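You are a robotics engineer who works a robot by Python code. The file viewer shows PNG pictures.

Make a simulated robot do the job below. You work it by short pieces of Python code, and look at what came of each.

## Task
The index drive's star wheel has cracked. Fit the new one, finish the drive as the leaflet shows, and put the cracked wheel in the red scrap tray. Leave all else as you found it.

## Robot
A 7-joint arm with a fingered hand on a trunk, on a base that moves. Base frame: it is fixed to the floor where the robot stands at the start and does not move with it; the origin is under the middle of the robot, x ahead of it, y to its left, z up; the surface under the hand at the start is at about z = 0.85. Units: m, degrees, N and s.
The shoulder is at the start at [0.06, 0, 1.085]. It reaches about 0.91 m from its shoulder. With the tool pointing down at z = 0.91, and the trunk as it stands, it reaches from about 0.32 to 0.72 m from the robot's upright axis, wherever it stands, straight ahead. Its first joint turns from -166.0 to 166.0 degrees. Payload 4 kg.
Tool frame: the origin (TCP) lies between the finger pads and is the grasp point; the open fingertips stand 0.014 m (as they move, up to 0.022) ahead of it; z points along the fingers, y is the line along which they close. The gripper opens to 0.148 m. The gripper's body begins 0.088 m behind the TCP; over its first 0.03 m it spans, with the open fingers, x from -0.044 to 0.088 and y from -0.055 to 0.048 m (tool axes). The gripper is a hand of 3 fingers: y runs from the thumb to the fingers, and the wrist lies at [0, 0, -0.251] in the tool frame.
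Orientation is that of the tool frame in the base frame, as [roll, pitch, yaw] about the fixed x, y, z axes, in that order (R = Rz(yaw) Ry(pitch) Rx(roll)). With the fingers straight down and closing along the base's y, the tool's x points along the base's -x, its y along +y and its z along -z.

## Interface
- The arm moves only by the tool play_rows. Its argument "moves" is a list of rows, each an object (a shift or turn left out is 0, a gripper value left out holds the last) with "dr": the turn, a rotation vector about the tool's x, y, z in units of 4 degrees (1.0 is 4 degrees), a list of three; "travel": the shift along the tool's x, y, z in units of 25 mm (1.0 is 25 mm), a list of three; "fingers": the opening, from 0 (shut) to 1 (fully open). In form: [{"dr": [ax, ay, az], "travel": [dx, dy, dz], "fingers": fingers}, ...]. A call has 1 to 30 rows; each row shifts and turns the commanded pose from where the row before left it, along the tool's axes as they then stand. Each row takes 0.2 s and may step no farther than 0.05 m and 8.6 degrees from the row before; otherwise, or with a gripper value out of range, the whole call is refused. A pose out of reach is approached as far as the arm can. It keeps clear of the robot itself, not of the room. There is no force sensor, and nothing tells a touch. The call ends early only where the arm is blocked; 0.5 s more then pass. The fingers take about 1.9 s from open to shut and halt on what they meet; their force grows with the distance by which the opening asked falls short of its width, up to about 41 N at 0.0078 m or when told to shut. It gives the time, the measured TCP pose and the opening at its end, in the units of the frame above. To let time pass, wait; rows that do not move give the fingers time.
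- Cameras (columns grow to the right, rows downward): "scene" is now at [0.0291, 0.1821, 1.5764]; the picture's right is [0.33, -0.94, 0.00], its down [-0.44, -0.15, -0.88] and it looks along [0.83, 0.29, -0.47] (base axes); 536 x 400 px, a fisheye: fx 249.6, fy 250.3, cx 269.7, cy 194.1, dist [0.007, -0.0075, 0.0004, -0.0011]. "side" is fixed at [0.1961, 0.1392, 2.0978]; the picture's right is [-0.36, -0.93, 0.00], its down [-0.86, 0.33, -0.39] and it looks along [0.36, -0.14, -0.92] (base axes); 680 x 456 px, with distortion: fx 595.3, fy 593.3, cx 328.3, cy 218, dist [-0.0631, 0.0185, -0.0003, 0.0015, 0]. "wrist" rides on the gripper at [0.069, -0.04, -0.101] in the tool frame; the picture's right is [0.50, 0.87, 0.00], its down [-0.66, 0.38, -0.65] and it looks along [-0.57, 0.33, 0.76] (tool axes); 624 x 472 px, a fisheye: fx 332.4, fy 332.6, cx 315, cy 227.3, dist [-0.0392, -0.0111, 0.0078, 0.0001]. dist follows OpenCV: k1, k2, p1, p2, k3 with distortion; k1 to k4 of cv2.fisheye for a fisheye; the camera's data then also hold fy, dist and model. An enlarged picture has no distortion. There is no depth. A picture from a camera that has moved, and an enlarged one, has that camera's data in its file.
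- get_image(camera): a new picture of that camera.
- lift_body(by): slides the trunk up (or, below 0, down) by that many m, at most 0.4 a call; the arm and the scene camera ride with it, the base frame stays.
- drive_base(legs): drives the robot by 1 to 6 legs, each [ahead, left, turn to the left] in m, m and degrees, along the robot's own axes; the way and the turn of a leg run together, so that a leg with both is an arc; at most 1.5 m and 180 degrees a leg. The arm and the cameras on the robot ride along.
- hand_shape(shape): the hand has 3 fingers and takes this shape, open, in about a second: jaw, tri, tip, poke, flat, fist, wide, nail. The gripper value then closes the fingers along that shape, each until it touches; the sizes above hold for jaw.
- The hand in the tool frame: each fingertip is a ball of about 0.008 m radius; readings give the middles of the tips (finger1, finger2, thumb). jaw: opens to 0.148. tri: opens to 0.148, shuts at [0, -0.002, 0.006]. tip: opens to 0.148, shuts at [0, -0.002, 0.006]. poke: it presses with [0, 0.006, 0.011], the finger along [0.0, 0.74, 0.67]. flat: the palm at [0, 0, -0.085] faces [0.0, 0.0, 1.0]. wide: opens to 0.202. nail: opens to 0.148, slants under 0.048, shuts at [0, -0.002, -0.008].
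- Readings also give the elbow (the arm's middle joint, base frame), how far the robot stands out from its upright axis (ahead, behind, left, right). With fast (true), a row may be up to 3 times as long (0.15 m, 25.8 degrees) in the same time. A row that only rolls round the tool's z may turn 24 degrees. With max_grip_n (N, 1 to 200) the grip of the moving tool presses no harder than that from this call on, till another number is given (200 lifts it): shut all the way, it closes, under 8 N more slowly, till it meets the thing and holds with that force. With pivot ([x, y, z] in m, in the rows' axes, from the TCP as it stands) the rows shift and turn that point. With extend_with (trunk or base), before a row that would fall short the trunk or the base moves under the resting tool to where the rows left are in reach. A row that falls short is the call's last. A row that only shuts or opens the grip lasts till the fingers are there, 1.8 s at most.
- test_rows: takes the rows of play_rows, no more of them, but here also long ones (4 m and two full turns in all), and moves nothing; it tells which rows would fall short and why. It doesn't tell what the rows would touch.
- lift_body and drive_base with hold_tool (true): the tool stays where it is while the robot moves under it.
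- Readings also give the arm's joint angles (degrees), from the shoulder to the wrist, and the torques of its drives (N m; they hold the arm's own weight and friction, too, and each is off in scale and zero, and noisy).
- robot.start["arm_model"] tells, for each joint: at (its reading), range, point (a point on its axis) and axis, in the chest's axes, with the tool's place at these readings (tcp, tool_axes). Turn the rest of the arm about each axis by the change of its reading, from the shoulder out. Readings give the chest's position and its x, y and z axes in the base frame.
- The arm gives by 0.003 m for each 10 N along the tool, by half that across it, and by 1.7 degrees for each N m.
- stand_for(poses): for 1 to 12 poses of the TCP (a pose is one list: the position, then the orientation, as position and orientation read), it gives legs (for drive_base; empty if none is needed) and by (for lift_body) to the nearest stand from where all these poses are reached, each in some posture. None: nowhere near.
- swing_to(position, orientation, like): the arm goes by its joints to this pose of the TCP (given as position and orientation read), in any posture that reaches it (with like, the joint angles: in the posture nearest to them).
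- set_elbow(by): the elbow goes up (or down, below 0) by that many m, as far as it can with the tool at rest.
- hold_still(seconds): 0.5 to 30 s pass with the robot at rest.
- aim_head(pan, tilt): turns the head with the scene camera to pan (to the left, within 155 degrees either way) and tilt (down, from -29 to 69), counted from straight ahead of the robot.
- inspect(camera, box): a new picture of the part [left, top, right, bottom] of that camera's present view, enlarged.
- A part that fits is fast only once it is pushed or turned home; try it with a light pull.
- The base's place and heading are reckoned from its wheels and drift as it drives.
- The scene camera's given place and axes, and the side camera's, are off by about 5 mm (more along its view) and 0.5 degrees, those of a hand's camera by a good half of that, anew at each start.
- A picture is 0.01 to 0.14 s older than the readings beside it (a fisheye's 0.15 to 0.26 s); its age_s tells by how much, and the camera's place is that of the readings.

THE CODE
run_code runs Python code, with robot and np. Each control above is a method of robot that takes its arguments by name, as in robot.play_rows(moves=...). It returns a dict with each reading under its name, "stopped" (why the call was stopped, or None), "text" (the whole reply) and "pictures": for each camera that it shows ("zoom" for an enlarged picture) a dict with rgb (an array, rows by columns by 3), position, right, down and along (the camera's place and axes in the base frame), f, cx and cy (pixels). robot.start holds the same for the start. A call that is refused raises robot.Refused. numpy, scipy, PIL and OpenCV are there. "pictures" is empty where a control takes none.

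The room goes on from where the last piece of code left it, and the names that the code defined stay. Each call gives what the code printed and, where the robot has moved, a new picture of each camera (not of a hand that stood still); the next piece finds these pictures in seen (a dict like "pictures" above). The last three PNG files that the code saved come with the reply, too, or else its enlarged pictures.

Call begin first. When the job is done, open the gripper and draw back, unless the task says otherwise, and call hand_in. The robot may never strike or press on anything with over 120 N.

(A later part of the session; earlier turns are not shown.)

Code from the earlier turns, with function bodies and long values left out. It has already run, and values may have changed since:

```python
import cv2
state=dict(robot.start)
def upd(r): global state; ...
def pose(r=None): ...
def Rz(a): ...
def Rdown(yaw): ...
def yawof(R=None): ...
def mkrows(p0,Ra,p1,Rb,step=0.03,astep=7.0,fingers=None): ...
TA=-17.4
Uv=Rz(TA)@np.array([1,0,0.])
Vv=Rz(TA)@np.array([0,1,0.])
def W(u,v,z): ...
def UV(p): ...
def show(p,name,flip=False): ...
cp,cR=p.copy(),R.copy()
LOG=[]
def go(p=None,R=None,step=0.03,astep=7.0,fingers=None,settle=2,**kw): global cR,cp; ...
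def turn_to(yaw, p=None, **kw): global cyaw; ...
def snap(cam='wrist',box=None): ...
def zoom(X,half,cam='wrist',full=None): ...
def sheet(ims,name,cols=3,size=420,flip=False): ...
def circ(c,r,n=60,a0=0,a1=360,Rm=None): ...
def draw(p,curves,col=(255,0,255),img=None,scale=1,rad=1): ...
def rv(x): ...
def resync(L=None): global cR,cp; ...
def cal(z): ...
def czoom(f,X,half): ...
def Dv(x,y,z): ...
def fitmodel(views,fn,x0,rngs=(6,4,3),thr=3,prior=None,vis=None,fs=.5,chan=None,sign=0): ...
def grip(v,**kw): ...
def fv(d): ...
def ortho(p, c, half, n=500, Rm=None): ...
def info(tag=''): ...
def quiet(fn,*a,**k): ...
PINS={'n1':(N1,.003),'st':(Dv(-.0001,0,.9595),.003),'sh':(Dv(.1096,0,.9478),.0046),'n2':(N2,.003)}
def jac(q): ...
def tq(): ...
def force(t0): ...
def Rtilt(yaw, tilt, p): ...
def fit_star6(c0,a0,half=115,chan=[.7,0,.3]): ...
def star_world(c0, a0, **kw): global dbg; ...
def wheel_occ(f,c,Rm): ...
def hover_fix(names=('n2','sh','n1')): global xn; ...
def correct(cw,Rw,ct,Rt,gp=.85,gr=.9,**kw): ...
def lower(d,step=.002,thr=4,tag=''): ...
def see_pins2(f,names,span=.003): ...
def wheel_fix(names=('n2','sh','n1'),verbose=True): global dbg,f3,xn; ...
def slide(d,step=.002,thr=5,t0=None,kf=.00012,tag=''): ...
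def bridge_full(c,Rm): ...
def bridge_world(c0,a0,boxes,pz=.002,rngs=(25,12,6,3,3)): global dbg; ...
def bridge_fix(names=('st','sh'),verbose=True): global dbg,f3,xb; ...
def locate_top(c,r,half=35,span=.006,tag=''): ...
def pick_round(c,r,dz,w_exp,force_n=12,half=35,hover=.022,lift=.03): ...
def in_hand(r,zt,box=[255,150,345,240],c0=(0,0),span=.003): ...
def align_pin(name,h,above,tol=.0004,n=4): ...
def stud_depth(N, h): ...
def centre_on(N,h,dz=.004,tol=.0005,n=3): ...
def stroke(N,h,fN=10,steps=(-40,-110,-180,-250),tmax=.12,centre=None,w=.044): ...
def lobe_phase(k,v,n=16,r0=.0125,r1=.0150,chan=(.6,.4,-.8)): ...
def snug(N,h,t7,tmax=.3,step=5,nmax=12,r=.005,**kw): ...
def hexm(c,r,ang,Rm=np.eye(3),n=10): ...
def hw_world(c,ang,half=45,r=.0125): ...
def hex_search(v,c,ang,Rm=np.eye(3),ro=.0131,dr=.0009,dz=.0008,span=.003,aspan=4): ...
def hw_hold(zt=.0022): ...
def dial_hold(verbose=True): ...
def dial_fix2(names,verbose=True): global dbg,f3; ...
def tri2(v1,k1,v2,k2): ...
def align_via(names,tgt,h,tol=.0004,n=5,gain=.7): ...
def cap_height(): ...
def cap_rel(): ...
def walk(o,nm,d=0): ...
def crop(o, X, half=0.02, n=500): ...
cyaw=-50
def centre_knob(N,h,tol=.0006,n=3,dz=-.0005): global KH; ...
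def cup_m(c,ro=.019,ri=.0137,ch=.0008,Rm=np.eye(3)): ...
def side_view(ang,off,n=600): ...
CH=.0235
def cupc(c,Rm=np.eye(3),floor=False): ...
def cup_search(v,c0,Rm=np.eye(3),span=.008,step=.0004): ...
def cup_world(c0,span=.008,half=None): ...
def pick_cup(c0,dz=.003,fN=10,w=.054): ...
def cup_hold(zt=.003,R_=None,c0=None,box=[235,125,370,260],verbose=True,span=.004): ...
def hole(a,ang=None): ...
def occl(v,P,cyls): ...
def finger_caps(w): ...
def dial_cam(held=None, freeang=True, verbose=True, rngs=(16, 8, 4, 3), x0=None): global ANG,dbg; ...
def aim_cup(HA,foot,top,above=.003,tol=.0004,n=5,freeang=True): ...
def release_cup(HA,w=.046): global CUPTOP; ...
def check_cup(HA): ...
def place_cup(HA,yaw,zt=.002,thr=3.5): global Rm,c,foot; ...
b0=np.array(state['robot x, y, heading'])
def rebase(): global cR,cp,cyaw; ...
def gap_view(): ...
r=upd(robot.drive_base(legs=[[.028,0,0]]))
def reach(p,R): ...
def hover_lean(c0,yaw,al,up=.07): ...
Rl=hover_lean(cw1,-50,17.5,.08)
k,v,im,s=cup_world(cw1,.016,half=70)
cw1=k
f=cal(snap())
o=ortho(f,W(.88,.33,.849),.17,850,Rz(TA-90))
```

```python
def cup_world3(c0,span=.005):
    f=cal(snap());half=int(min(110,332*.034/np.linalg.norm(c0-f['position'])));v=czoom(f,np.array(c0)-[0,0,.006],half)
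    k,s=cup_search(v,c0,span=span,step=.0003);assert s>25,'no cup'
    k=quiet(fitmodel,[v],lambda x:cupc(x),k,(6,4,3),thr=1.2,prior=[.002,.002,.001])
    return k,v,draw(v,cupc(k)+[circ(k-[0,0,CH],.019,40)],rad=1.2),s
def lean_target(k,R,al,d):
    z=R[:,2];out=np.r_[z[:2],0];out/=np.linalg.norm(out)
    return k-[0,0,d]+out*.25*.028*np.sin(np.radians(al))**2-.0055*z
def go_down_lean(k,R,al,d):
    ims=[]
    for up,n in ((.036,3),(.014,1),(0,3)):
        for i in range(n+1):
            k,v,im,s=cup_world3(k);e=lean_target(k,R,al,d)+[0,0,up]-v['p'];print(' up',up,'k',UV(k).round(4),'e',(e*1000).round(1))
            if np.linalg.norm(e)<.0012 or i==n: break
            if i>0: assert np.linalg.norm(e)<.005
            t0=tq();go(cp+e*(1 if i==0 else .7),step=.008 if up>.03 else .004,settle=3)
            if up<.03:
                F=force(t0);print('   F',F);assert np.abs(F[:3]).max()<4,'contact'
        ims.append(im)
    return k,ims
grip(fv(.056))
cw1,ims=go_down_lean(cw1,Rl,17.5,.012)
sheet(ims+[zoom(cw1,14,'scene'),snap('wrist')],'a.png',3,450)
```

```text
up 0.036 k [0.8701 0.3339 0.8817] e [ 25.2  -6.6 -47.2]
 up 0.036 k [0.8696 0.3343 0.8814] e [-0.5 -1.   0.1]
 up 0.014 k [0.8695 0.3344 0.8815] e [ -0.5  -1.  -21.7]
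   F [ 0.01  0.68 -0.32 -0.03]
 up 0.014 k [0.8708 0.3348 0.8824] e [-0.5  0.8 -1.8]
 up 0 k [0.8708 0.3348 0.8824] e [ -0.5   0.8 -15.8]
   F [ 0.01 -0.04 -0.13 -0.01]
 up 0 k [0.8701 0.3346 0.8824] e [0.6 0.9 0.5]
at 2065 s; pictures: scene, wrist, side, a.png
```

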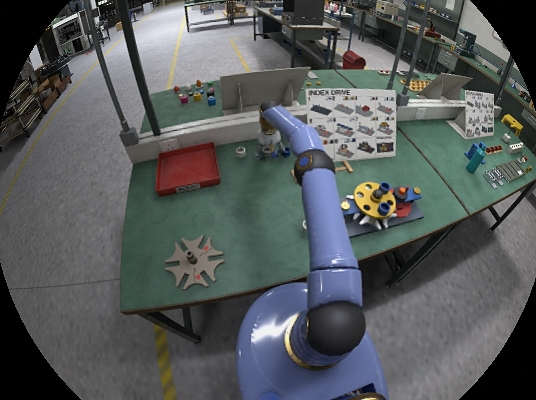

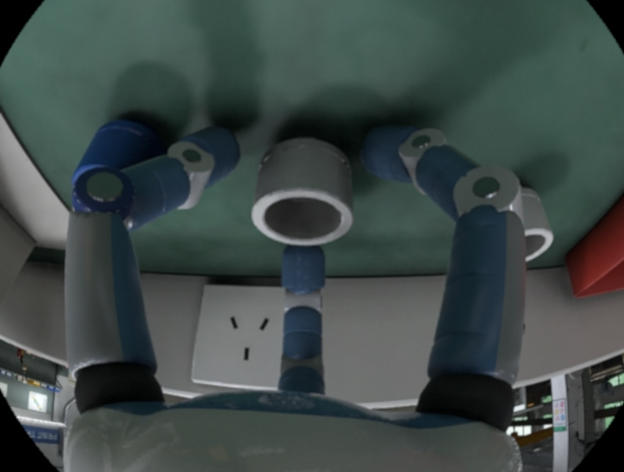

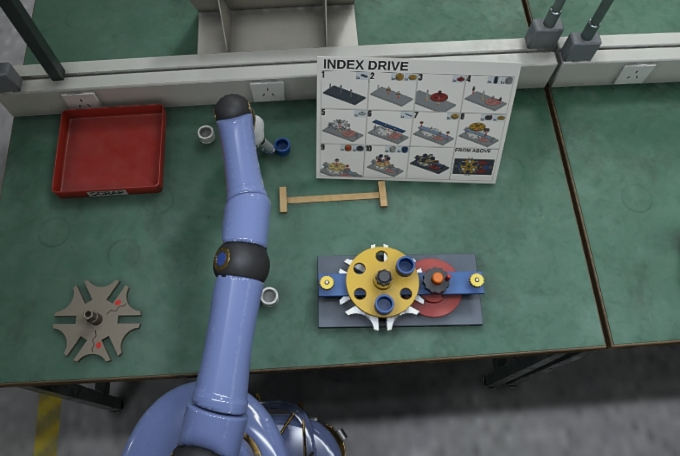

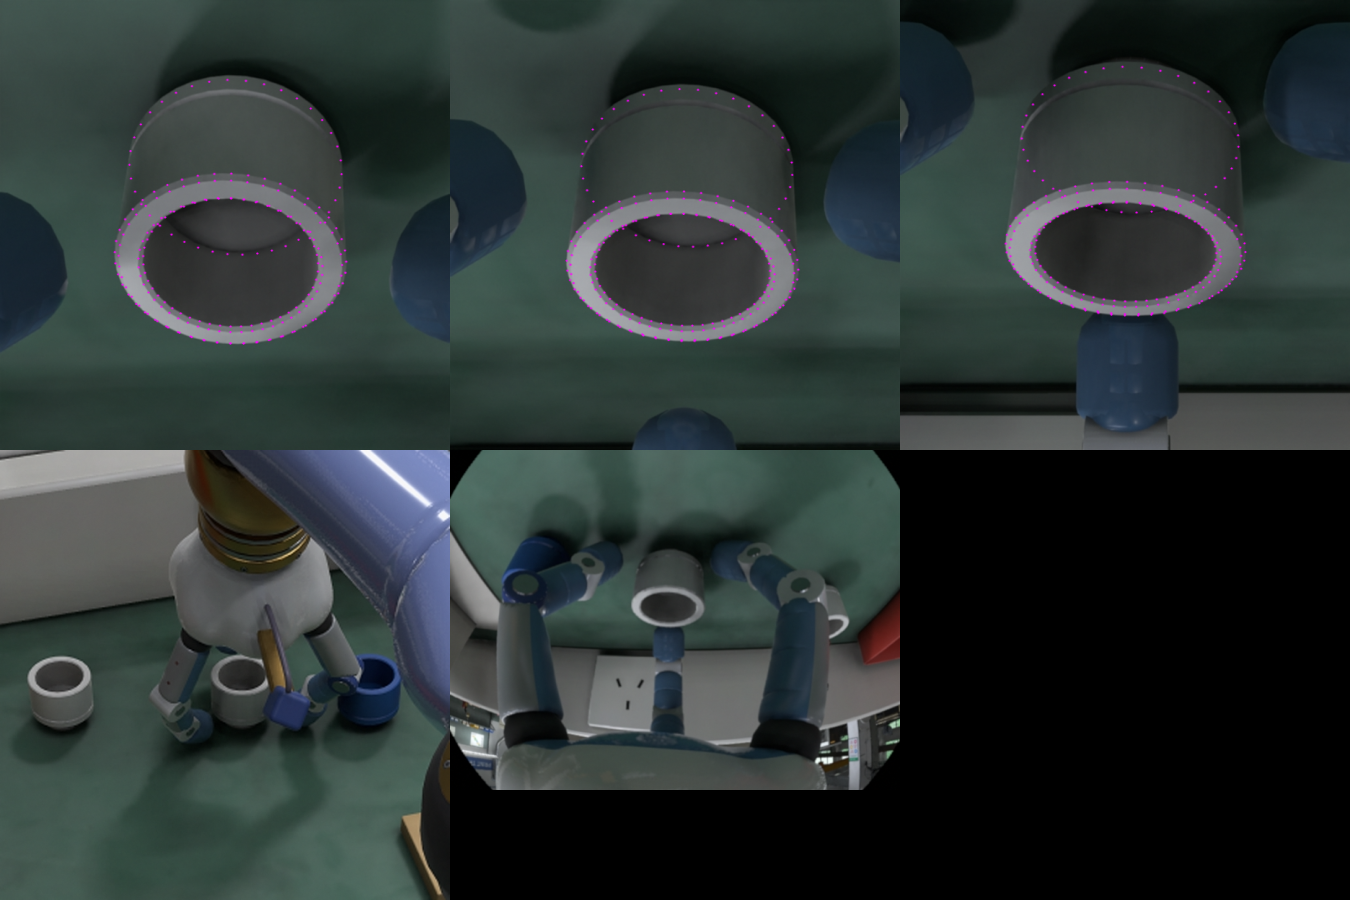

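```python
def cup_held_world(k):
    f=cal(snap());v=czoom(f,np.array(k)-[0,0,.006],75)
    k0,s=cup_search(v,k,span=.005,step=.0003)
    mk=lambda x:(np.array(x[:3]),rv(np.radians([x[3],x[4],0])))
    cam=np.degrees(np.arctan2(*(v['position']-k)[[1,0]]))
    def mod(x):
        c,Rm=mk(x);return cupc(c,Rm)+[circ(c-.0245*Rm[:,2],.019,24,cam-35,cam+35,Rm=Rm)]
    x=quiet(fitmodel,[v],mod,np.r_[k0,0,0],(14,8,4,3),thr=1.0,prior=[.003,.003,.002,8,8],fs=1.)
    c,Rm=mk(x);print(' cup',UV(c).round(4),'tilt',x[3:].round(1),'s %.0f'%s,'in tool',(v['R'].T@(c-v['p'])*1000).round(1))
    return c,Rm,v,draw(v,mod(x),rad=1.2)
def grab_lean(k):
    c,Rm,v,im0=cup_held_world(k)
    grip(0,max_grip_n=7);print(state['grip_width'],state['fingertips']);assert abs(state['grip_width']-.038)<.006
    c,Rm,v,im1=cup_held_world(c)
    go(cp+[0,0,.008]-.002*Uv,step=.002,settle=3);print(state['grip_width'],state['fingertips'])
    c,Rm,v,im2=cup_held_world(c+[0,0,.008]-.002*Uv)
    return c,Rm,v,[im0,im1,im2]
c,Rm,v,ims=grab_lean(cw1)
upd(robot.hold_still(seconds=3));c,Rm,v,im=cup_held_world(c)
sheet(ims+[im,zoom(cw1,14,'scene')],'a.png',3,450)
```

```text
cup [0.8698 0.3347 0.8827] tilt [0.2 0.2] s 100 in tool [-2.2  2.3 -6.9]
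0.0345 [[0.0229, 0.014, 0.0058], [-0.0209, 0.0116, 0.0053], [0.0, -0.0223, 0.007]]
 cup [0.8709 0.3354 0.8825] tilt [0.1 0.5] s 99 in tool [-2.6  3.5 -6.5]
0.0322 [[0.0229, 0.014, 0.0058], [-0.0209, 0.0116, 0.0053], [0.0, -0.0223, 0.007]]
 cup [0.8664 0.3361 0.8896] tilt [-0.7 -2.9] s 81 in tool [-2.   3.6 -7.1]
 cup [0.8661 0.336  0.8895] tilt [-0.8 -3.4] s 71 in tool [-1.9  3.3 -7.2]
at 2071 s; pictures: scene, wrist, side, a.png
```

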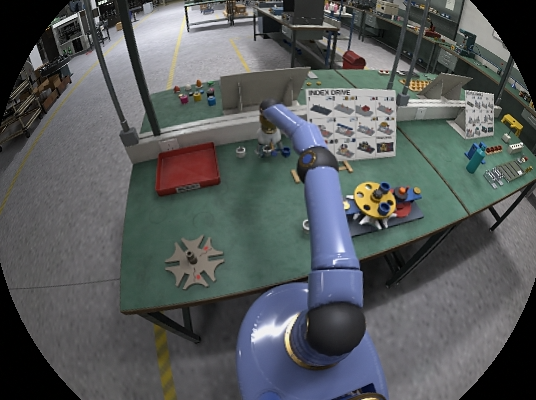

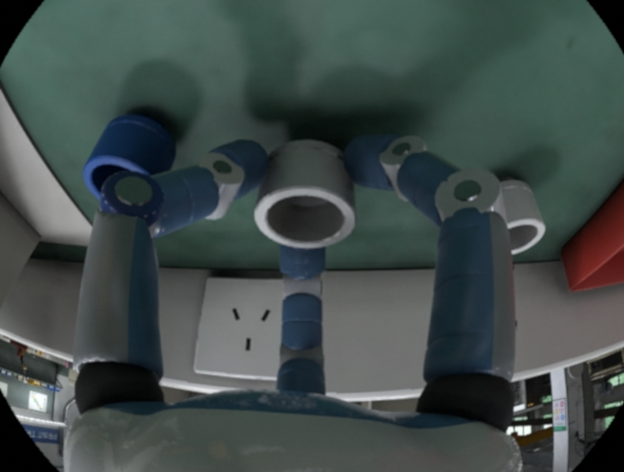

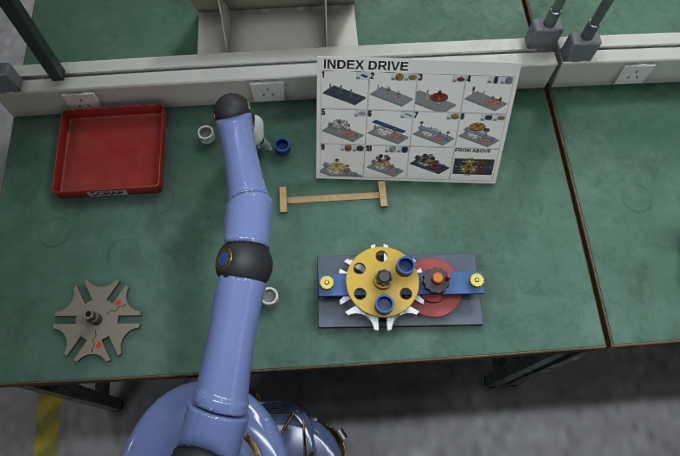

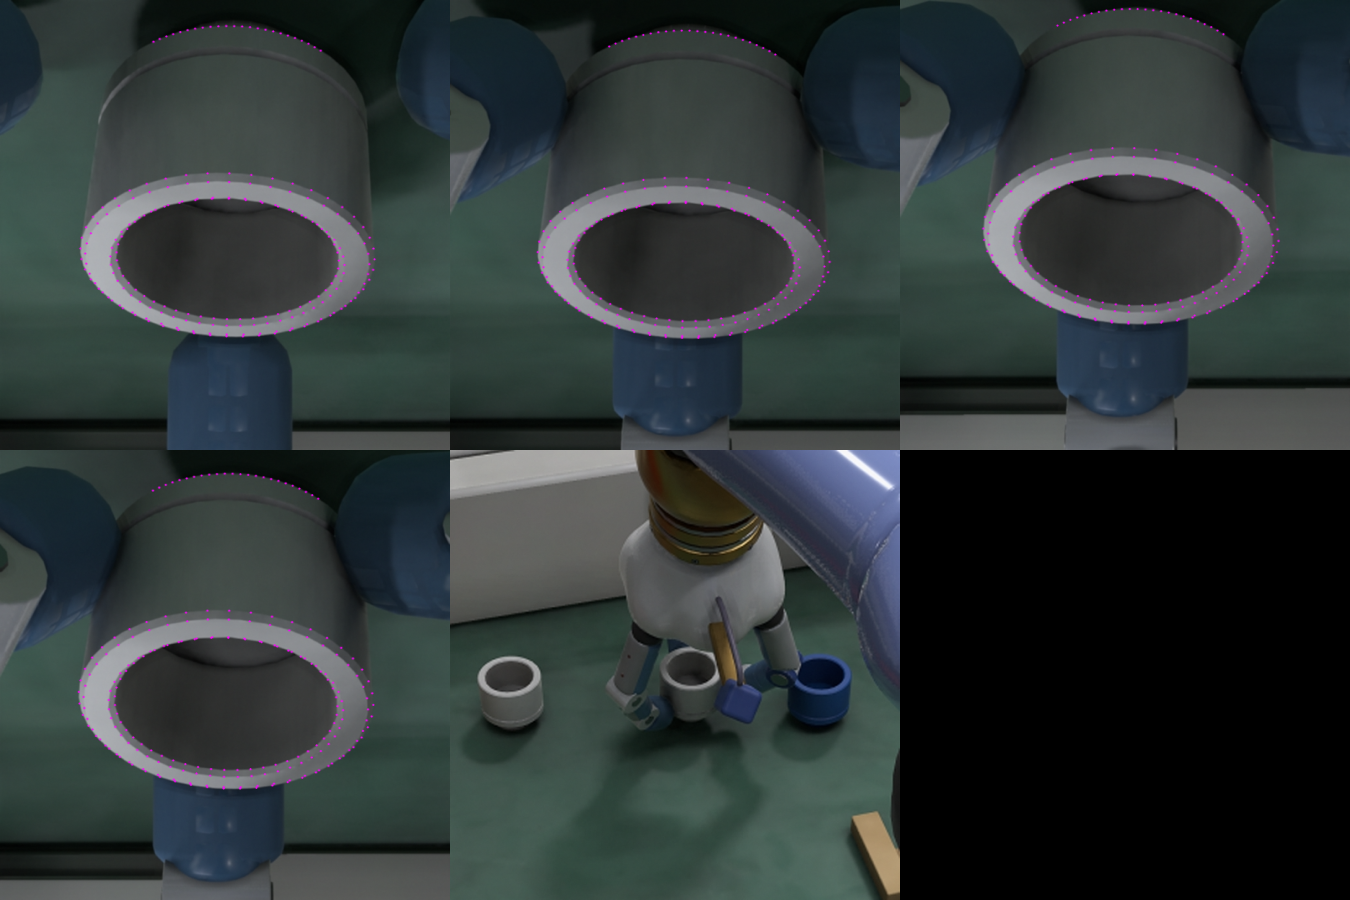

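```python
def stage(c,spot,wopen=.058):
    d=np.r_[spot[:2]-c[:2],0]
    go(cp+[0,0,.04]-.03*Uv,step=.012,settle=0);go(cp+d+.03*Uv,step=.025,settle=0);go(cp-[0,0,.038],step=.012,settle=3)
    c=c+d+[0,0,.002];ims=[]
    for i in range(3):
        c,Rm,v,im=cup_held_world(c);t=np.degrees(np.arccos(Rm[2,2]))
        if t<1.2: break
        correct(c,Rm,np.r_[c[:2],.891],np.eye(3),gp=1,gr=1.0);c=np.r_[c[:2],.891]
    ims.append(im);assert t<2.5
    z0=cp[2];ok=slide(c[2]-.882+.005,step=.0012,thr=2.2,kf=0);c=c-[0,0,z0-cp[2]-.001]
    c,Rm,v,im=cup_held_world(c);ims.append(im)
    assert not ok,'no contact'
    grip(fv(wopen));c,Rm,v,im=cup_held_world(c);ims.append(im)
    go(cp+[0,0,.04],step=.005);LOG.clear();go(cp+[0,0,.03]);go(cp+[0,0,.005]);go(cp+[0,0,.005]);quiet(resync)
    k,v,im,s=cup_world3(np.r_[c[:2],.882]);print(' stands at',UV(k));ims.append(im)
    return k,ims
SA,ims=stage(c,W(.60,.37,.882));sheet(ims,'a.png',2,450)
```

```text
cup [0.6023 0.3716 0.8917] tilt [-1.9 -3. ] s 72 in tool [-2.   4.  -7.1]
 cup [0.6021 0.3698 0.8912] tilt [ 0.5 -1.4] s 87 in tool [-2.   3.4 -7.2]
 cup [0.6014 0.3689 0.8916] tilt [0.5 0. ] s 99 in tool [-2.4  3.  -7.5]
 z 0.8816 read 0.8822 [ 0.03 -0.19 -0.11  0.01]
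 z 0.8804 read 0.8819 [0.04 0.02 0.09 0.  ]
 z 0.8792 read 0.8804 [ 0.05  0.13 -0.42  0.01]
 z 0.8780 read 0.8804 [ 0.05 -0.36  0.56  0.02]
 z 0.8768 read 0.8783 [ 0.01  0.22 -0.64  0.  ]
 z 0.8756 read 0.8767 [ 0.05  0.36 -0.92  0.  ]
 z 0.8744 read 0.8738 [ 0.1  -0.44  0.42  0.02]
 z 0.8732 read 0.8742 [-0.05  0.38 -0.38 -0.  ]
 z 0.8720 read 0.8732 [-0.32  0.76 -0.24 -0.01]
 z 0.8708 read 0.8729 [ 0.02  0.16  2.84 -0.01]
contact
 cup [0.6033 0.3679 0.8818] tilt [0.1 0. ] s 98 in tool [-2.3  3.  -7.7]
 cup [0.6027 0.3684 0.8816] tilt [0.1 0.1] s 93 in tool [-2.6  3.  -8.6]
 stands at [0.6034 0.3687 0.8818]
at 2092 s; pictures: scene, wrist, side, a.png
```

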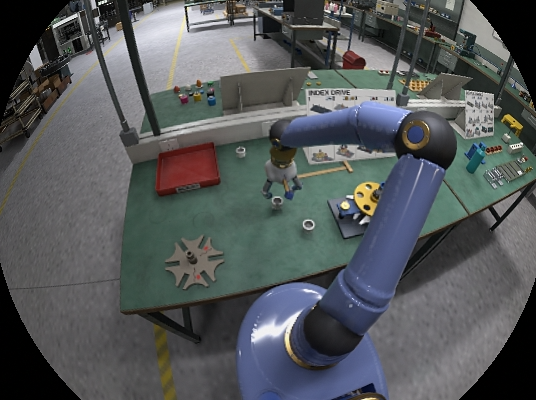

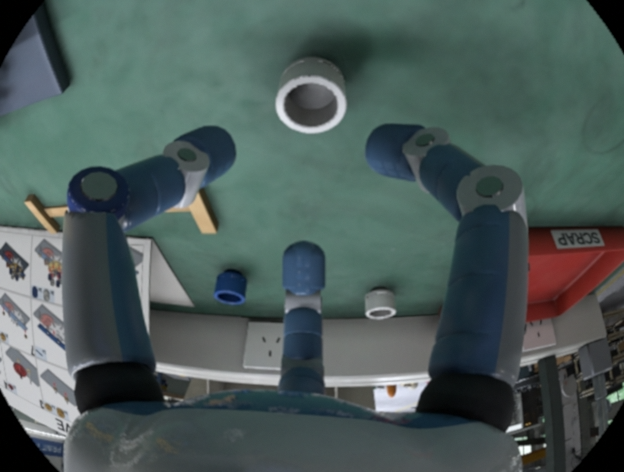

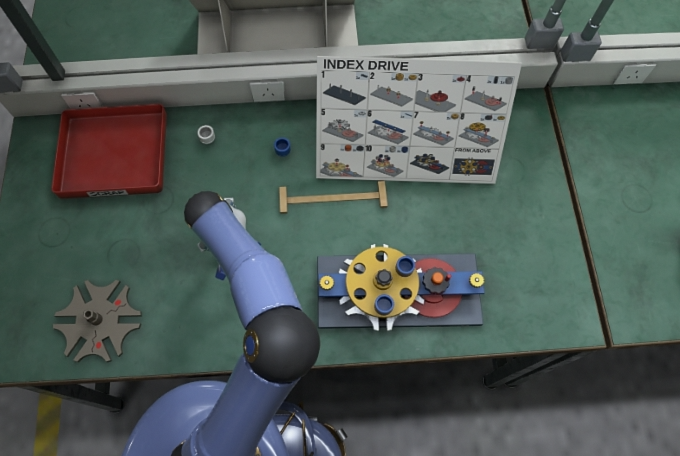

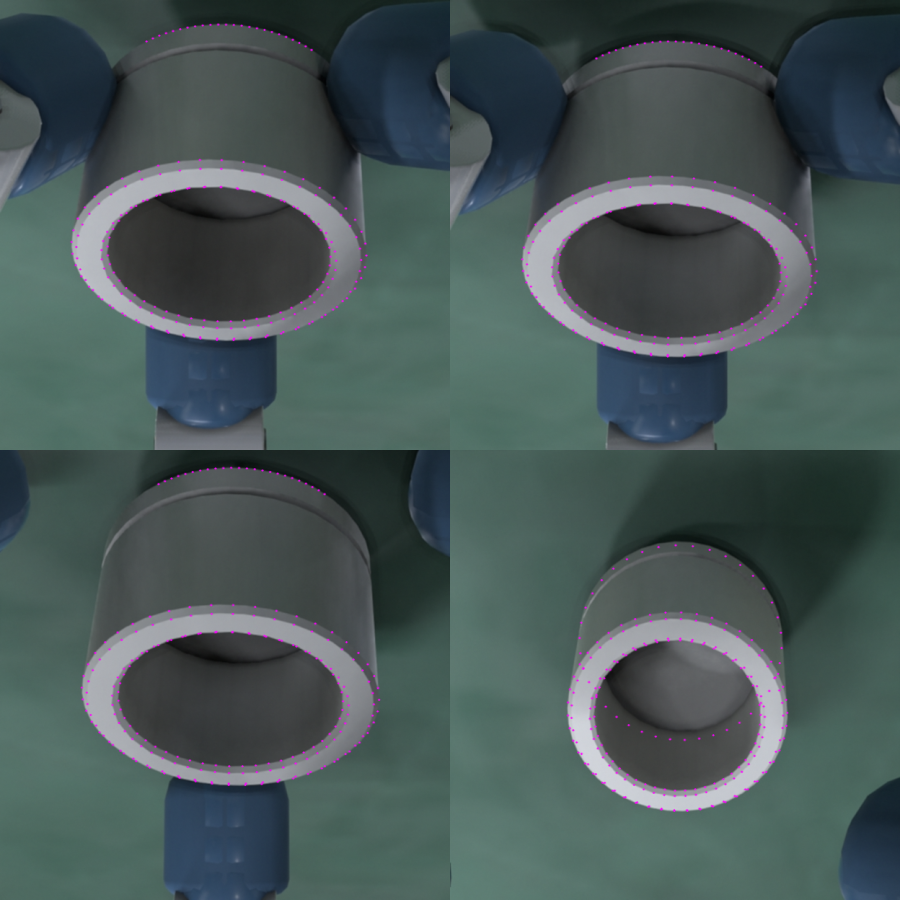

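```python
cw2=W(.899,.439,.882);grip(fv(.058));Rl=hover_lean(cw2,-47,23,.08)
k,v,im,s=cup_world(cw2,.016,half=70);print(UV(k),s);cw2=k
print(reach(lean_target(cw2,Rl,23,.014)+[0,0,.036],Rl)[:120])
cw2,ims=go_down_lean(cw2,Rl,23,.014);info()
sheet(ims+[zoom(cw2,14,'scene'),snap('wrist')],'a.png',3,450)
```

```text
lag [-1.3  0.7  0.6] dyaw -0.1 w 0.0592 tq [0.29, -30.53, 4.3, -5.48, -0.05, -0.6, -0.04] q7 -36.6
[0.897  0.4408 0.882 ] 100.0
every row is in reach
fingertips at the last pose, as now bent (base frame): [[0.981, 0.188, 0.898], [1.022, 0.143, 0.91
 up 0.036 k [0.8974 0.4408 0.8815] e [ 29.8  -6.4 -47.7]
 up 0.036 k [0.8969 0.4415 0.8825] e [-0.3  0.4  0.2]
 up 0.014 k [0.897  0.4415 0.8823] e [ -0.2   0.4 -22. ]
   F [-0.12  0.82 -0.42 -0.04]
 up 0.014 k [0.8969 0.4413 0.8812] e [-0.2 -1.2 -0.3]
 up 0 k [0.8968 0.4413 0.8813] e [ -0.2  -1.2 -14.2]
   F [ 0.32 -0.54  2.06  0.03]
 up 0 k [0.8964 0.4406 0.8824] e [-0.5 -0.6  0.1]
 lag [-1.2  1.3  1. ] dyaw -0.1 w 0.0576 tq [-0.04, -31.49, 3.05, -5.06, 0.07, -0.38, -0.05] q7 -43.2
at 2102 s; pictures: scene, wrist, side, a.png
```

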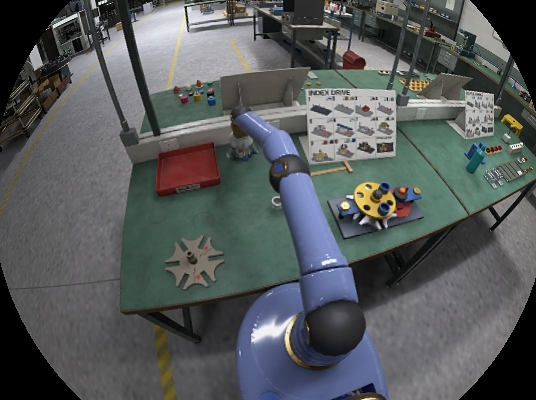

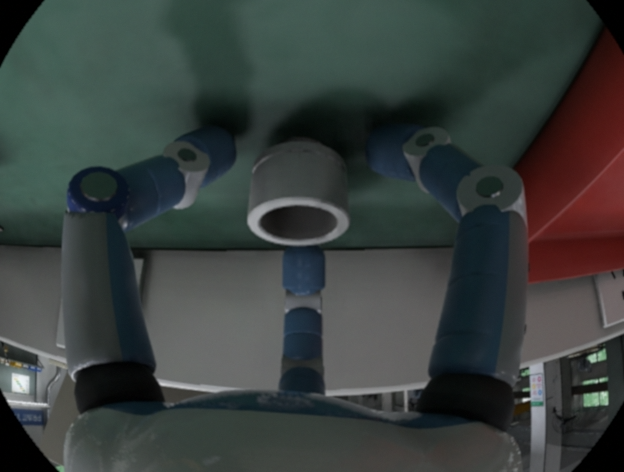

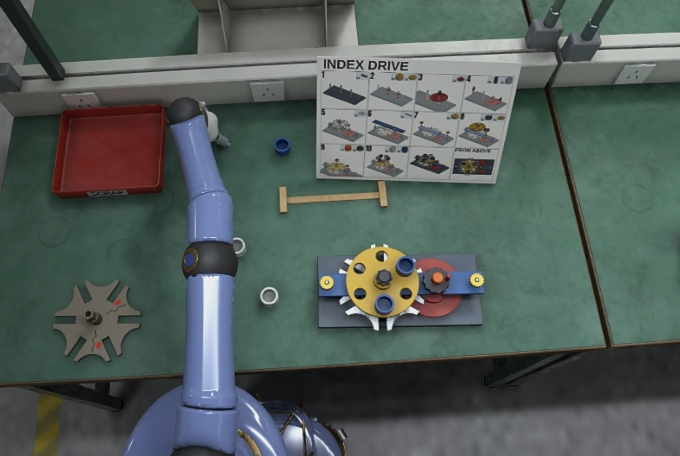

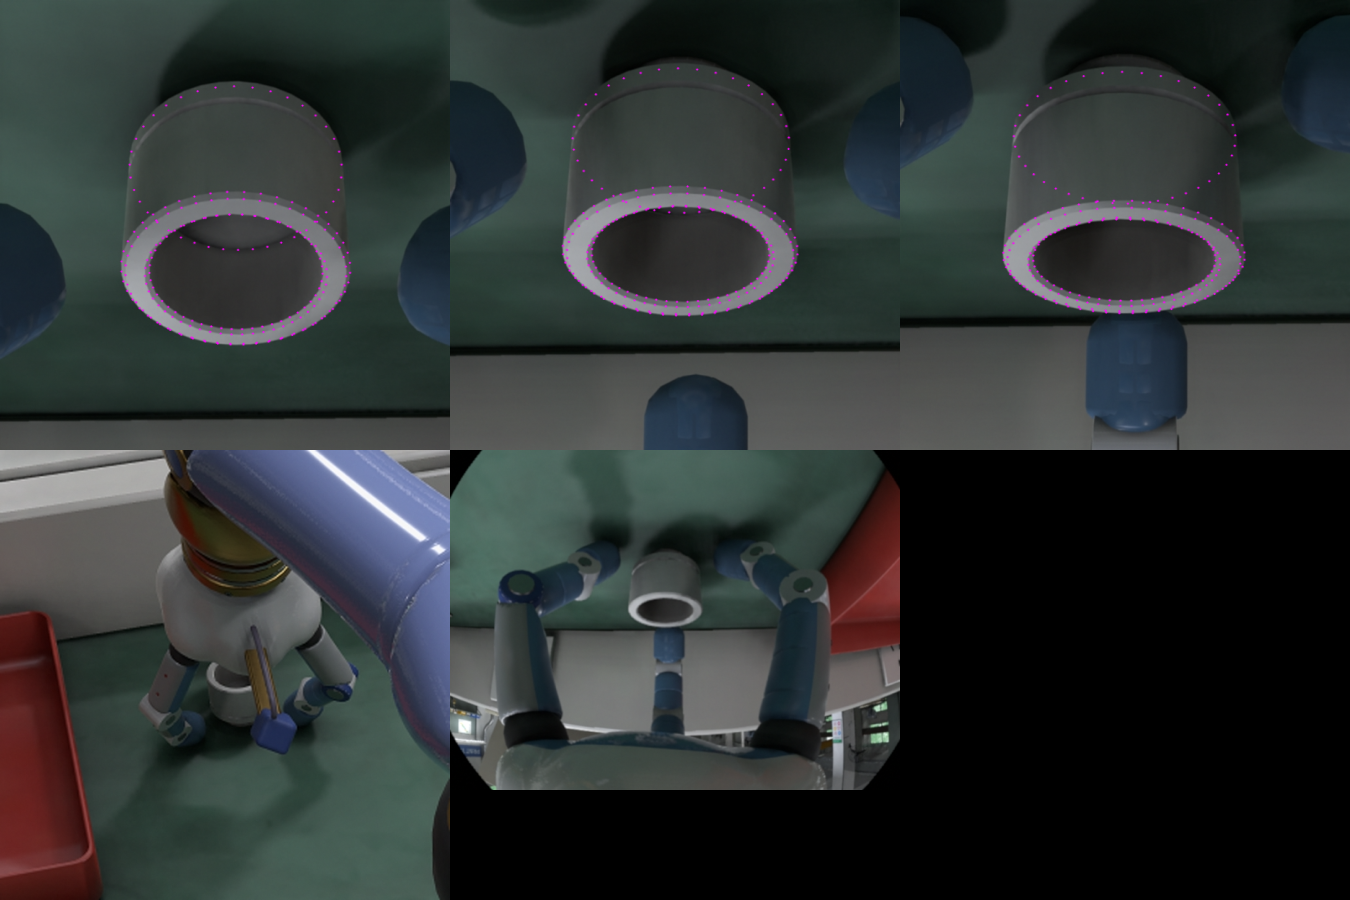

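```python
go(cp+[0,0,.0007]-.0008*Vv)
c,Rm,v,ims=grab_lean(cw2)
upd(robot.hold_still(seconds=3));c,Rm,v,im=cup_held_world(c)
sheet(ims+[im,zoom(cw2,14,'scene')],'a.png',3,450)
```

```text
cup [0.8971 0.4414 0.8829] tilt [0.2 0.1] s 100 in tool [-3.6  2.4 -7.4]
0.0363 [[0.0226, 0.0142, 0.0065], [-0.0219, 0.0128, 0.0043], [0.0008, -0.0242, 0.0055]]
 cup [0.8985 0.443  0.8822] tilt [0.1 0. ] s 100 in tool [-3.8  4.3 -6.2]
0.0356 [[0.0227, 0.0135, 0.0064], [-0.0218, 0.0122, 0.005], [0.0008, -0.0242, 0.0055]]
 cup [0.8972 0.4409 0.8895] tilt [-0.8 -3.7] s 67 in tool [-2.8  3.3 -7.3]
 cup [0.8975 0.4407 0.8894] tilt [-0.5 -3.3] s 65 in tool [-3.2  3.1 -7.2]
at 2109 s; pictures: scene, wrist, side, a.png
```

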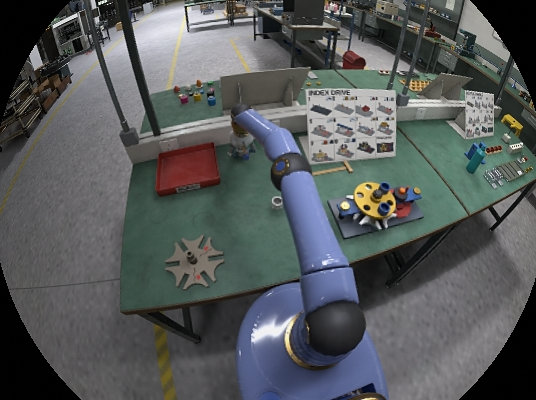

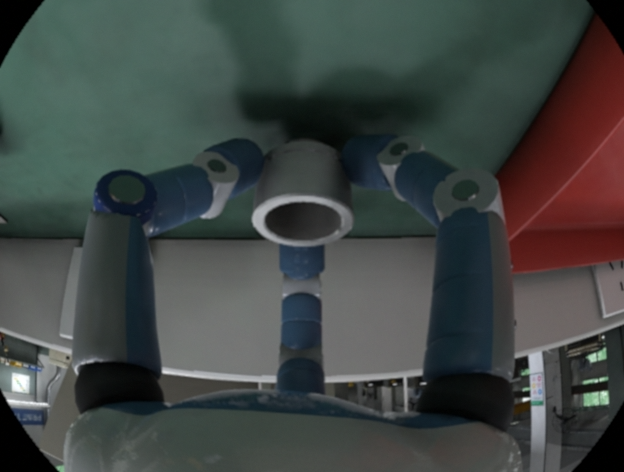

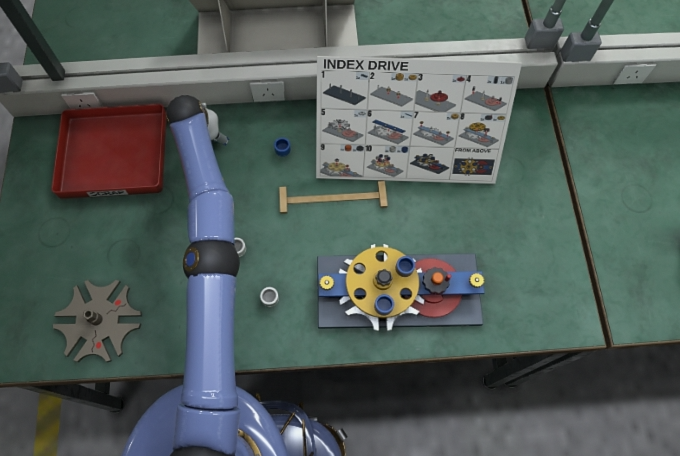

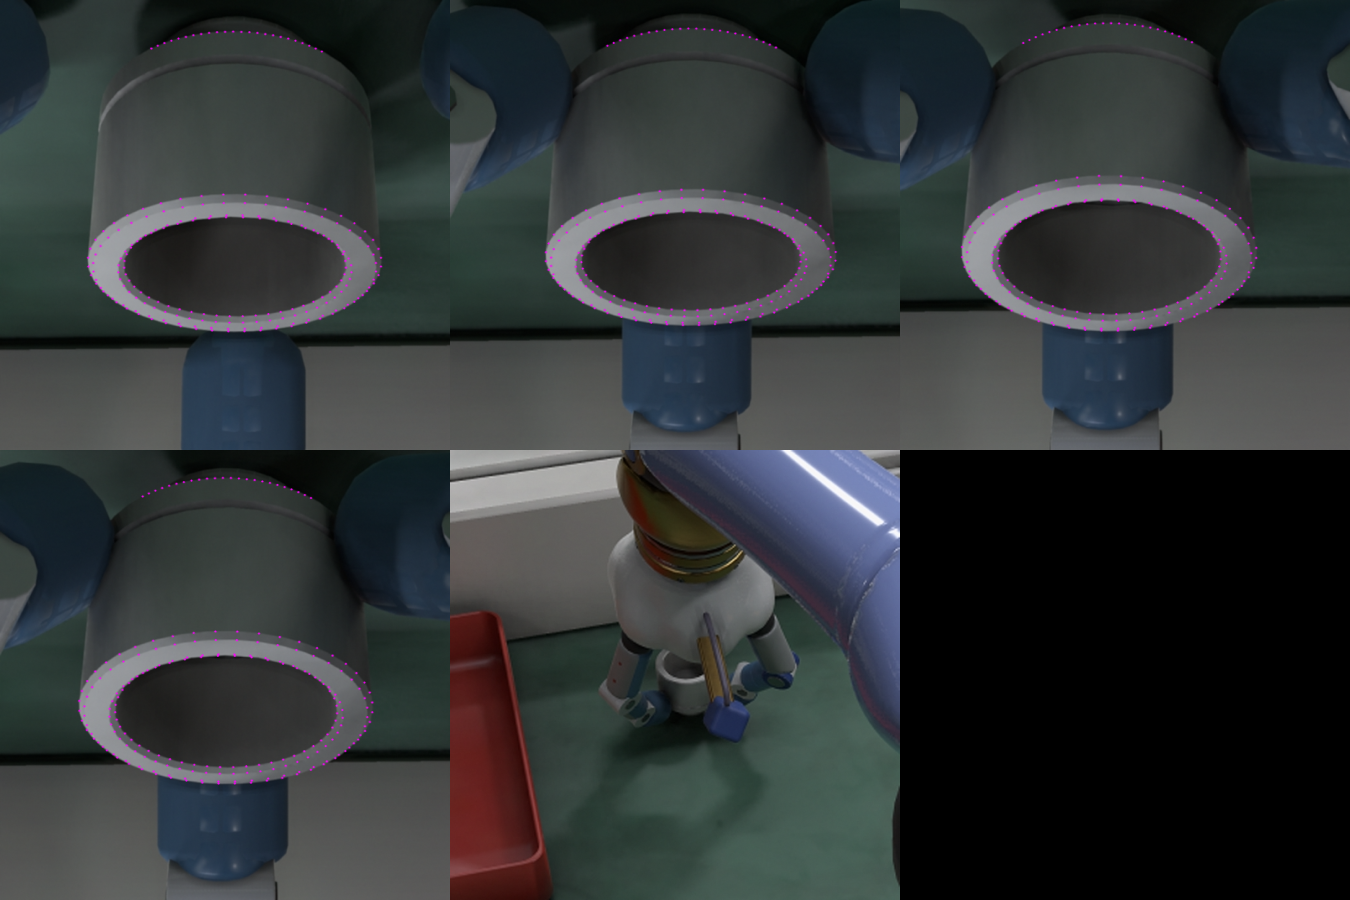

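```python
SBc,ims=stage(c,W(.61,.50,.882))
cb=W(.852,.257,.882);grip(fv(.056));Rl=hover_lean(cb,-80,17,.085)
k,v,im,s=cup_world(cb,.016,half=70);print(UV(k),s);cb=k
print(reach(lean_target(cb,Rl,17,.011)+[0,0,.036],Rl)[:120])
sheet(ims+[im,zoom(cb+[0,0,.05],25,'scene')],'a.png',3,450)
```

```text
cup [0.6114 0.501  0.8905] tilt [-2.6 -1. ] s 53 in tool [-4.9  3.6 -4.2]
 cup [0.6115 0.4997 0.8912] tilt [ 0.7 -2.8] s 58 in tool [-4.2  3.5 -5.6]
 cup [0.6095 0.5001 0.8922] tilt [ 1.1 -1. ] s 84 in tool [-3.   3.2 -7.6]
 z 0.8806 read 0.8806 [ 0.21 -0.8   1.61 -0.  ]
 z 0.8794 read 0.8793 [-0.11  0.18 -0.09 -0.01]
 z 0.8782 read 0.8795 [ 0.23 -0.67  1.4   0.  ]
 z 0.8770 read 0.8795 [ 0.39 -1.22  2.05  0.01]
 z 0.8758 read 0.8764 [-0.08  0.22  0.1  -0.03]
 z 0.8746 read 0.8761 [-0.24  0.61 -0.54 -0.05]
 z 0.8734 read 0.8743 [-0.08  0.09  0.09 -0.01]
 z 0.8722 read 0.8730 [ 0.3  -0.78  1.49  0.  ]
 z 0.8710 read 0.8725 [-0.12  0.35  3.11 -0.04]
contact
 cup [0.6084 0.4991 0.8816] tilt [0.2 0. ] s 100 in tool [-3.3  3.4 -7.9]
 cup [0.6076 0.4999 0.8815] tilt [0.1 0.1] s 100 in tool [-3.7  3.5 -8.8]
 stands at [0.6078 0.4997 0.8813]
 lag [-0.2 -0.3  1.1] dyaw 0.5 w 0.0562 tq [0.63, -30.66, 3.74, -6.06, -0.03, -0.43, -0.04] q7 -21.5
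[0.8507 0.26   0.882 ] 84.29491
every row is in reach
fingertips at the last pose, as now bent (base frame): [[0.903, 0.026, 0.905], [0.912, -0.034, 0.9
at 2135 s; pictures: scene, wrist, side, a.png
```

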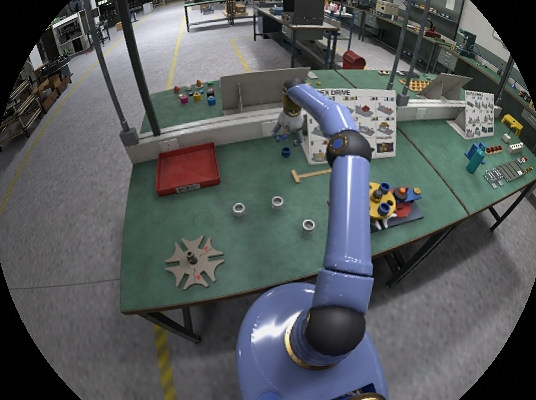

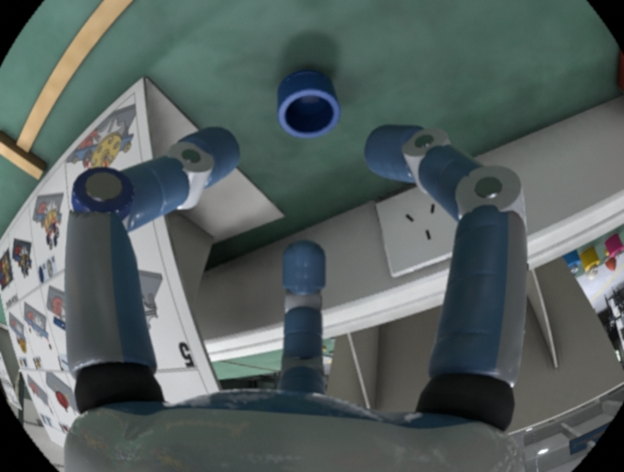

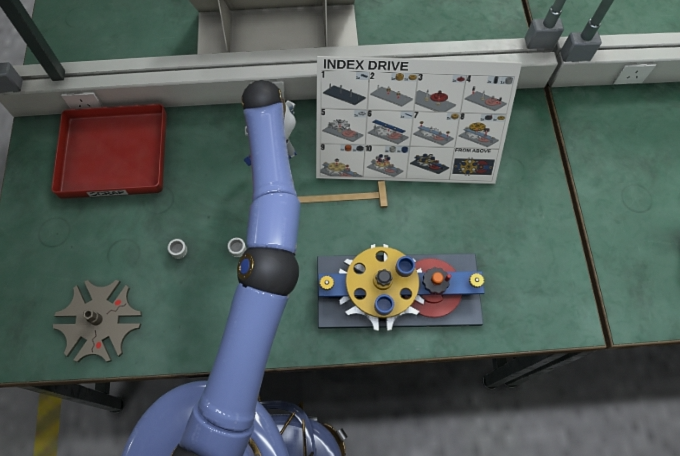

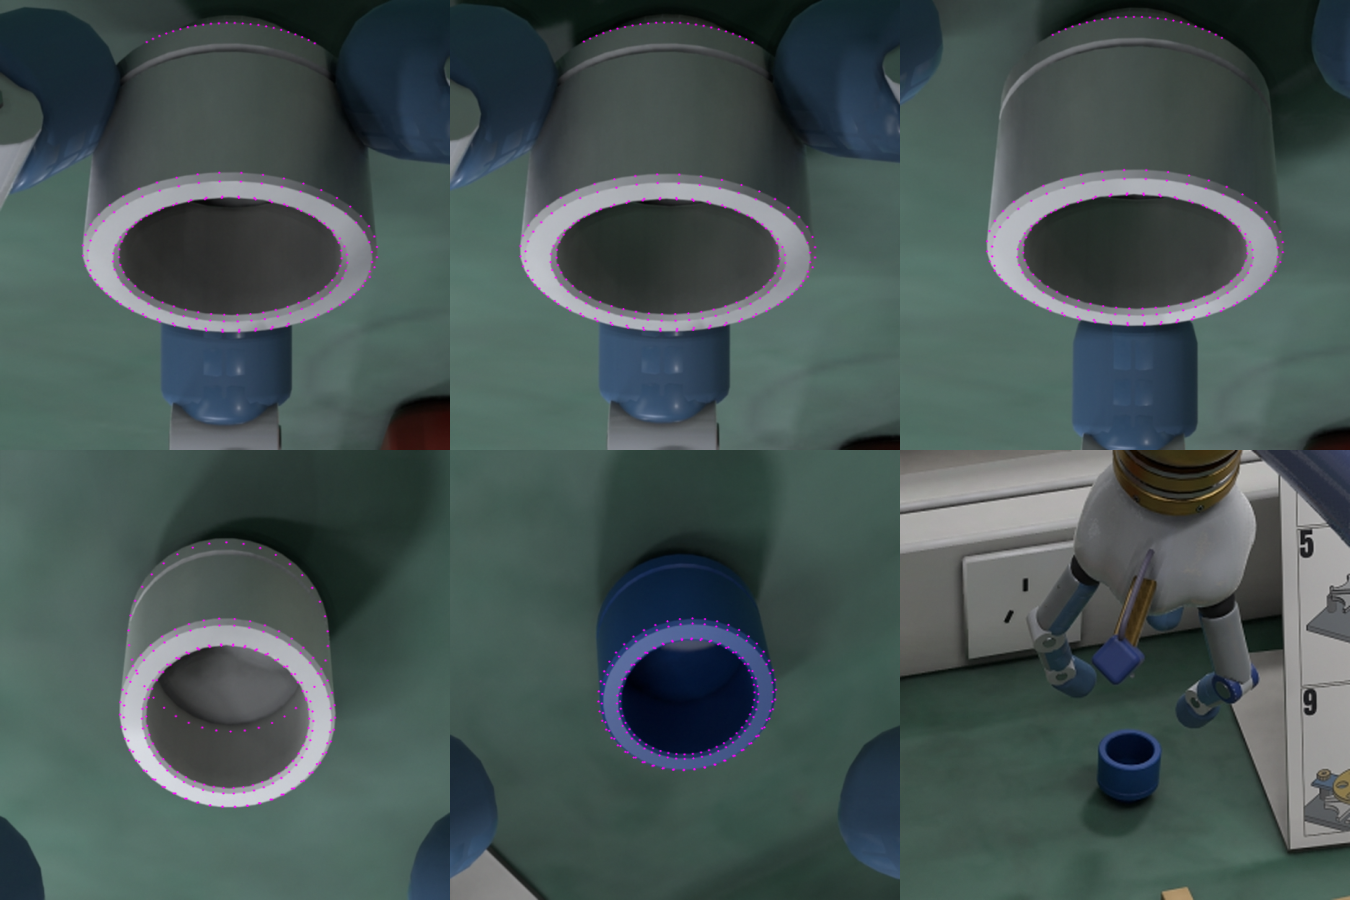

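```python
cb,ims=go_down_lean(cb,Rl,17,.011)
c,Rm,v,ims2=grab_lean(cb)
sheet(ims[1:]+ims2+[zoom(cb+[0,0,.03],20,'scene')],'a.png',3,450)
```

```text
up 0.036 k [0.852  0.2595 0.8803] e [ 21.9  -9.  -53.7]
 up 0.036 k [0.8516 0.2589 0.8818] e [-2.1 -0.8  1.8]
 up 0.036 k [0.851  0.2588 0.8817] e [-1.2  1.   0.3]
 up 0.036 k [0.8512 0.2579 0.8817] e [ 0.3  0.  -0.3]
 up 0.014 k [0.8513 0.2579 0.8816] e [  0.3  -0.  -22.4]
   F [-0.01 -0.17 -0.19 -0.  ]
 up 0.014 k [0.8518 0.2585 0.8817] e [0.5 0.1 1.3]
 up 0 k [0.8518 0.2585 0.8816] e [  0.5   0.1 -12.8]
   F [ 0.01  0.47 -0.36 -0.01]
 up 0 k [0.8511 0.2592 0.882 ] e [-0.2 -0.1  0.3]
 cup [0.8509 0.2594 0.8822] tilt [0.2 0. ] s 78 in tool [-1.6  1.9 -5.8]
0.0337 [[0.0216, 0.0126, 0.0059], [-0.0221, 0.0133, 0.0061], [0.0, -0.0248, 0.0052]]
 cup [0.8539 0.2604 0.8821] tilt [ 0.1 -0.1] s 75 in tool [-1.9  4.9 -4.7]
0.0346 [[0.0216, 0.0126, 0.0059], [-0.0211, 0.0124, 0.0049], [0.0, -0.0248, 0.0052]]
 cup [0.8499 0.2586 0.8895] tilt [-0.9 -1.6] s 67 in tool [-1.9  4.3 -5.4]
at 2145 s; pictures: scene, wrist, side, a.png
```

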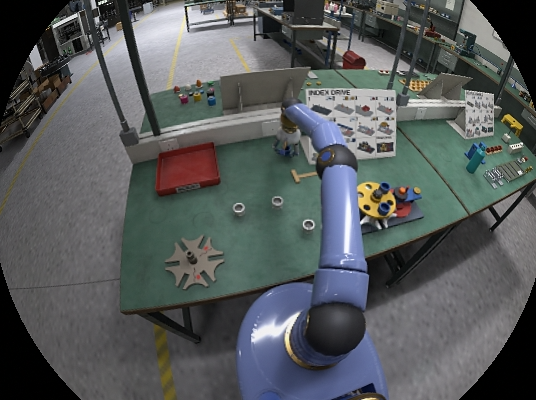

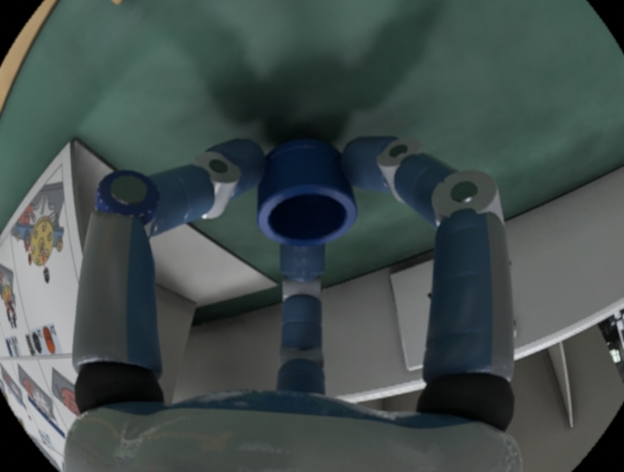

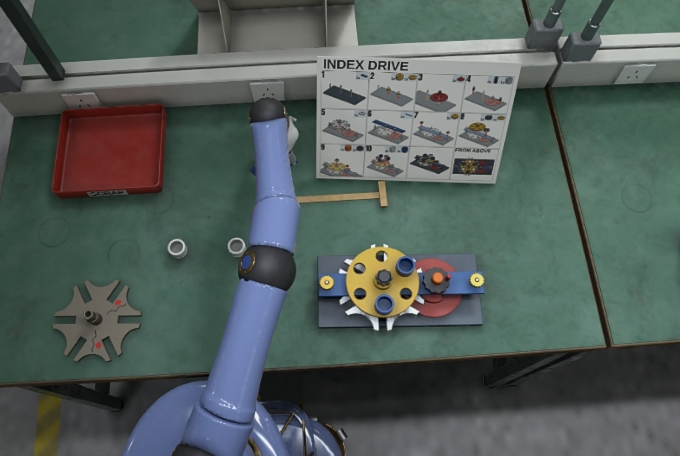

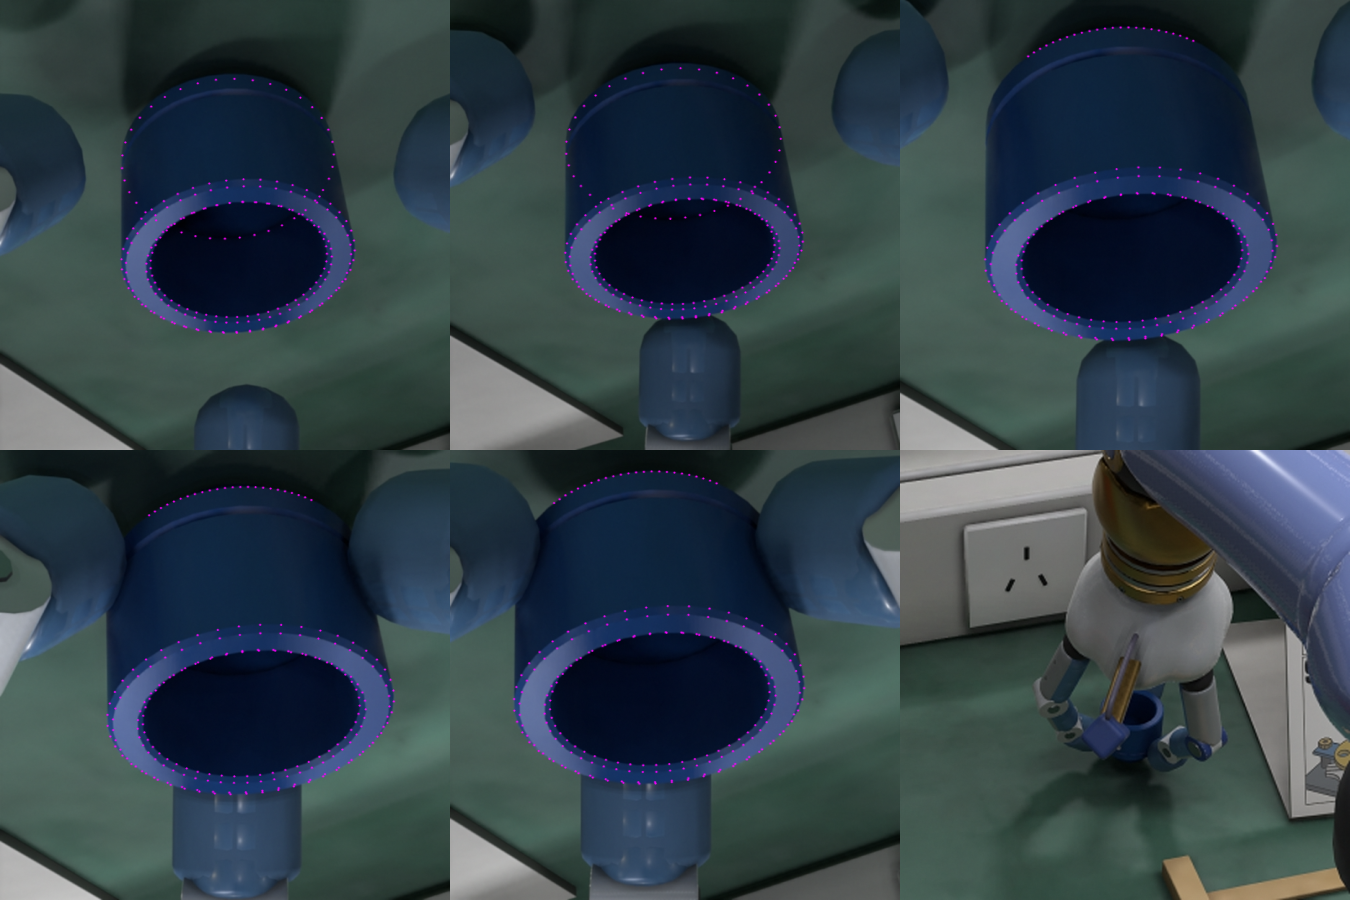

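```python
SC,ims=stage(c,W(.73,.42,.882))
cyaw=-80;go(np.r_[cp[:2],1.06],Rdown(-80));turn_to(-50,Dv(0,0,1.06));go(cp+[0,0,-.005]);go(cp+[0,0,-.005]);quiet(resync);go(Dv(0,0,1.05),Rdown(-50));grip(fv(.1));info()
f=cal(snap());o=see_pins2(f,['m1','m2'],.009)
for n_,a in o.items(): print(n_,((a[1]-PINS[n_][0])*1000).round(1))
sheet(ims[1:]+[a[3] for a in o.values()],'a.png',3,420)
```

```text
cup [0.7288 0.4203 0.8937] tilt [-1.2 -2.3] s 57 in tool [-1.6  4.  -5.8]
 cup [0.7288 0.4201 0.8912] tilt [0.6 0.4] s 71 in tool [-1.9  4.3 -5.6]
 z 0.8822 read 0.8829 [ 0.22 -0.5   0.77 -0.02]
 z 0.8810 read 0.8812 [ 0.05  0.15 -0.11 -0.02]
 z 0.8798 read 0.8802 [ 0.02  0.12 -0.09 -0.01]
 z 0.8786 read 0.8777 [-0.03  0.09 -0.11 -0.01]
 z 0.8774 read 0.8772 [ 0.02  0.17 -0.26 -0.02]
 z 0.8762 read 0.8754 [ 0.05  0.35 -0.15 -0.03]
 z 0.8750 read 0.8757 [ 0.02  0.15  0.67 -0.03]
 z 0.8738 read 0.8754 [ 0.04 -0.13  3.37 -0.01]
contact
 cup [0.7291 0.422  0.8824] tilt [0. 0.] s 75 in tool [-1.9  4.3 -6.1]
 cup [0.7299 0.4213 0.8819] tilt [0.2 0.1] s 74 in tool [-2.1  4.5 -7.3]
 stands at [0.73   0.4213 0.8813]
 lag [ 1.  -0.1 -1.3] dyaw -0.2 w 0.0991 tq [0.19, -19.1, 4.84, -6.45, 0.08, 0.03, -0.07] q7 -72.4
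m1 [-2.4 -0.3  0. ]
m2 [-1.8 -0.9 -0. ]
at 2172 s; pictures: scene, wrist, side, a.png
```

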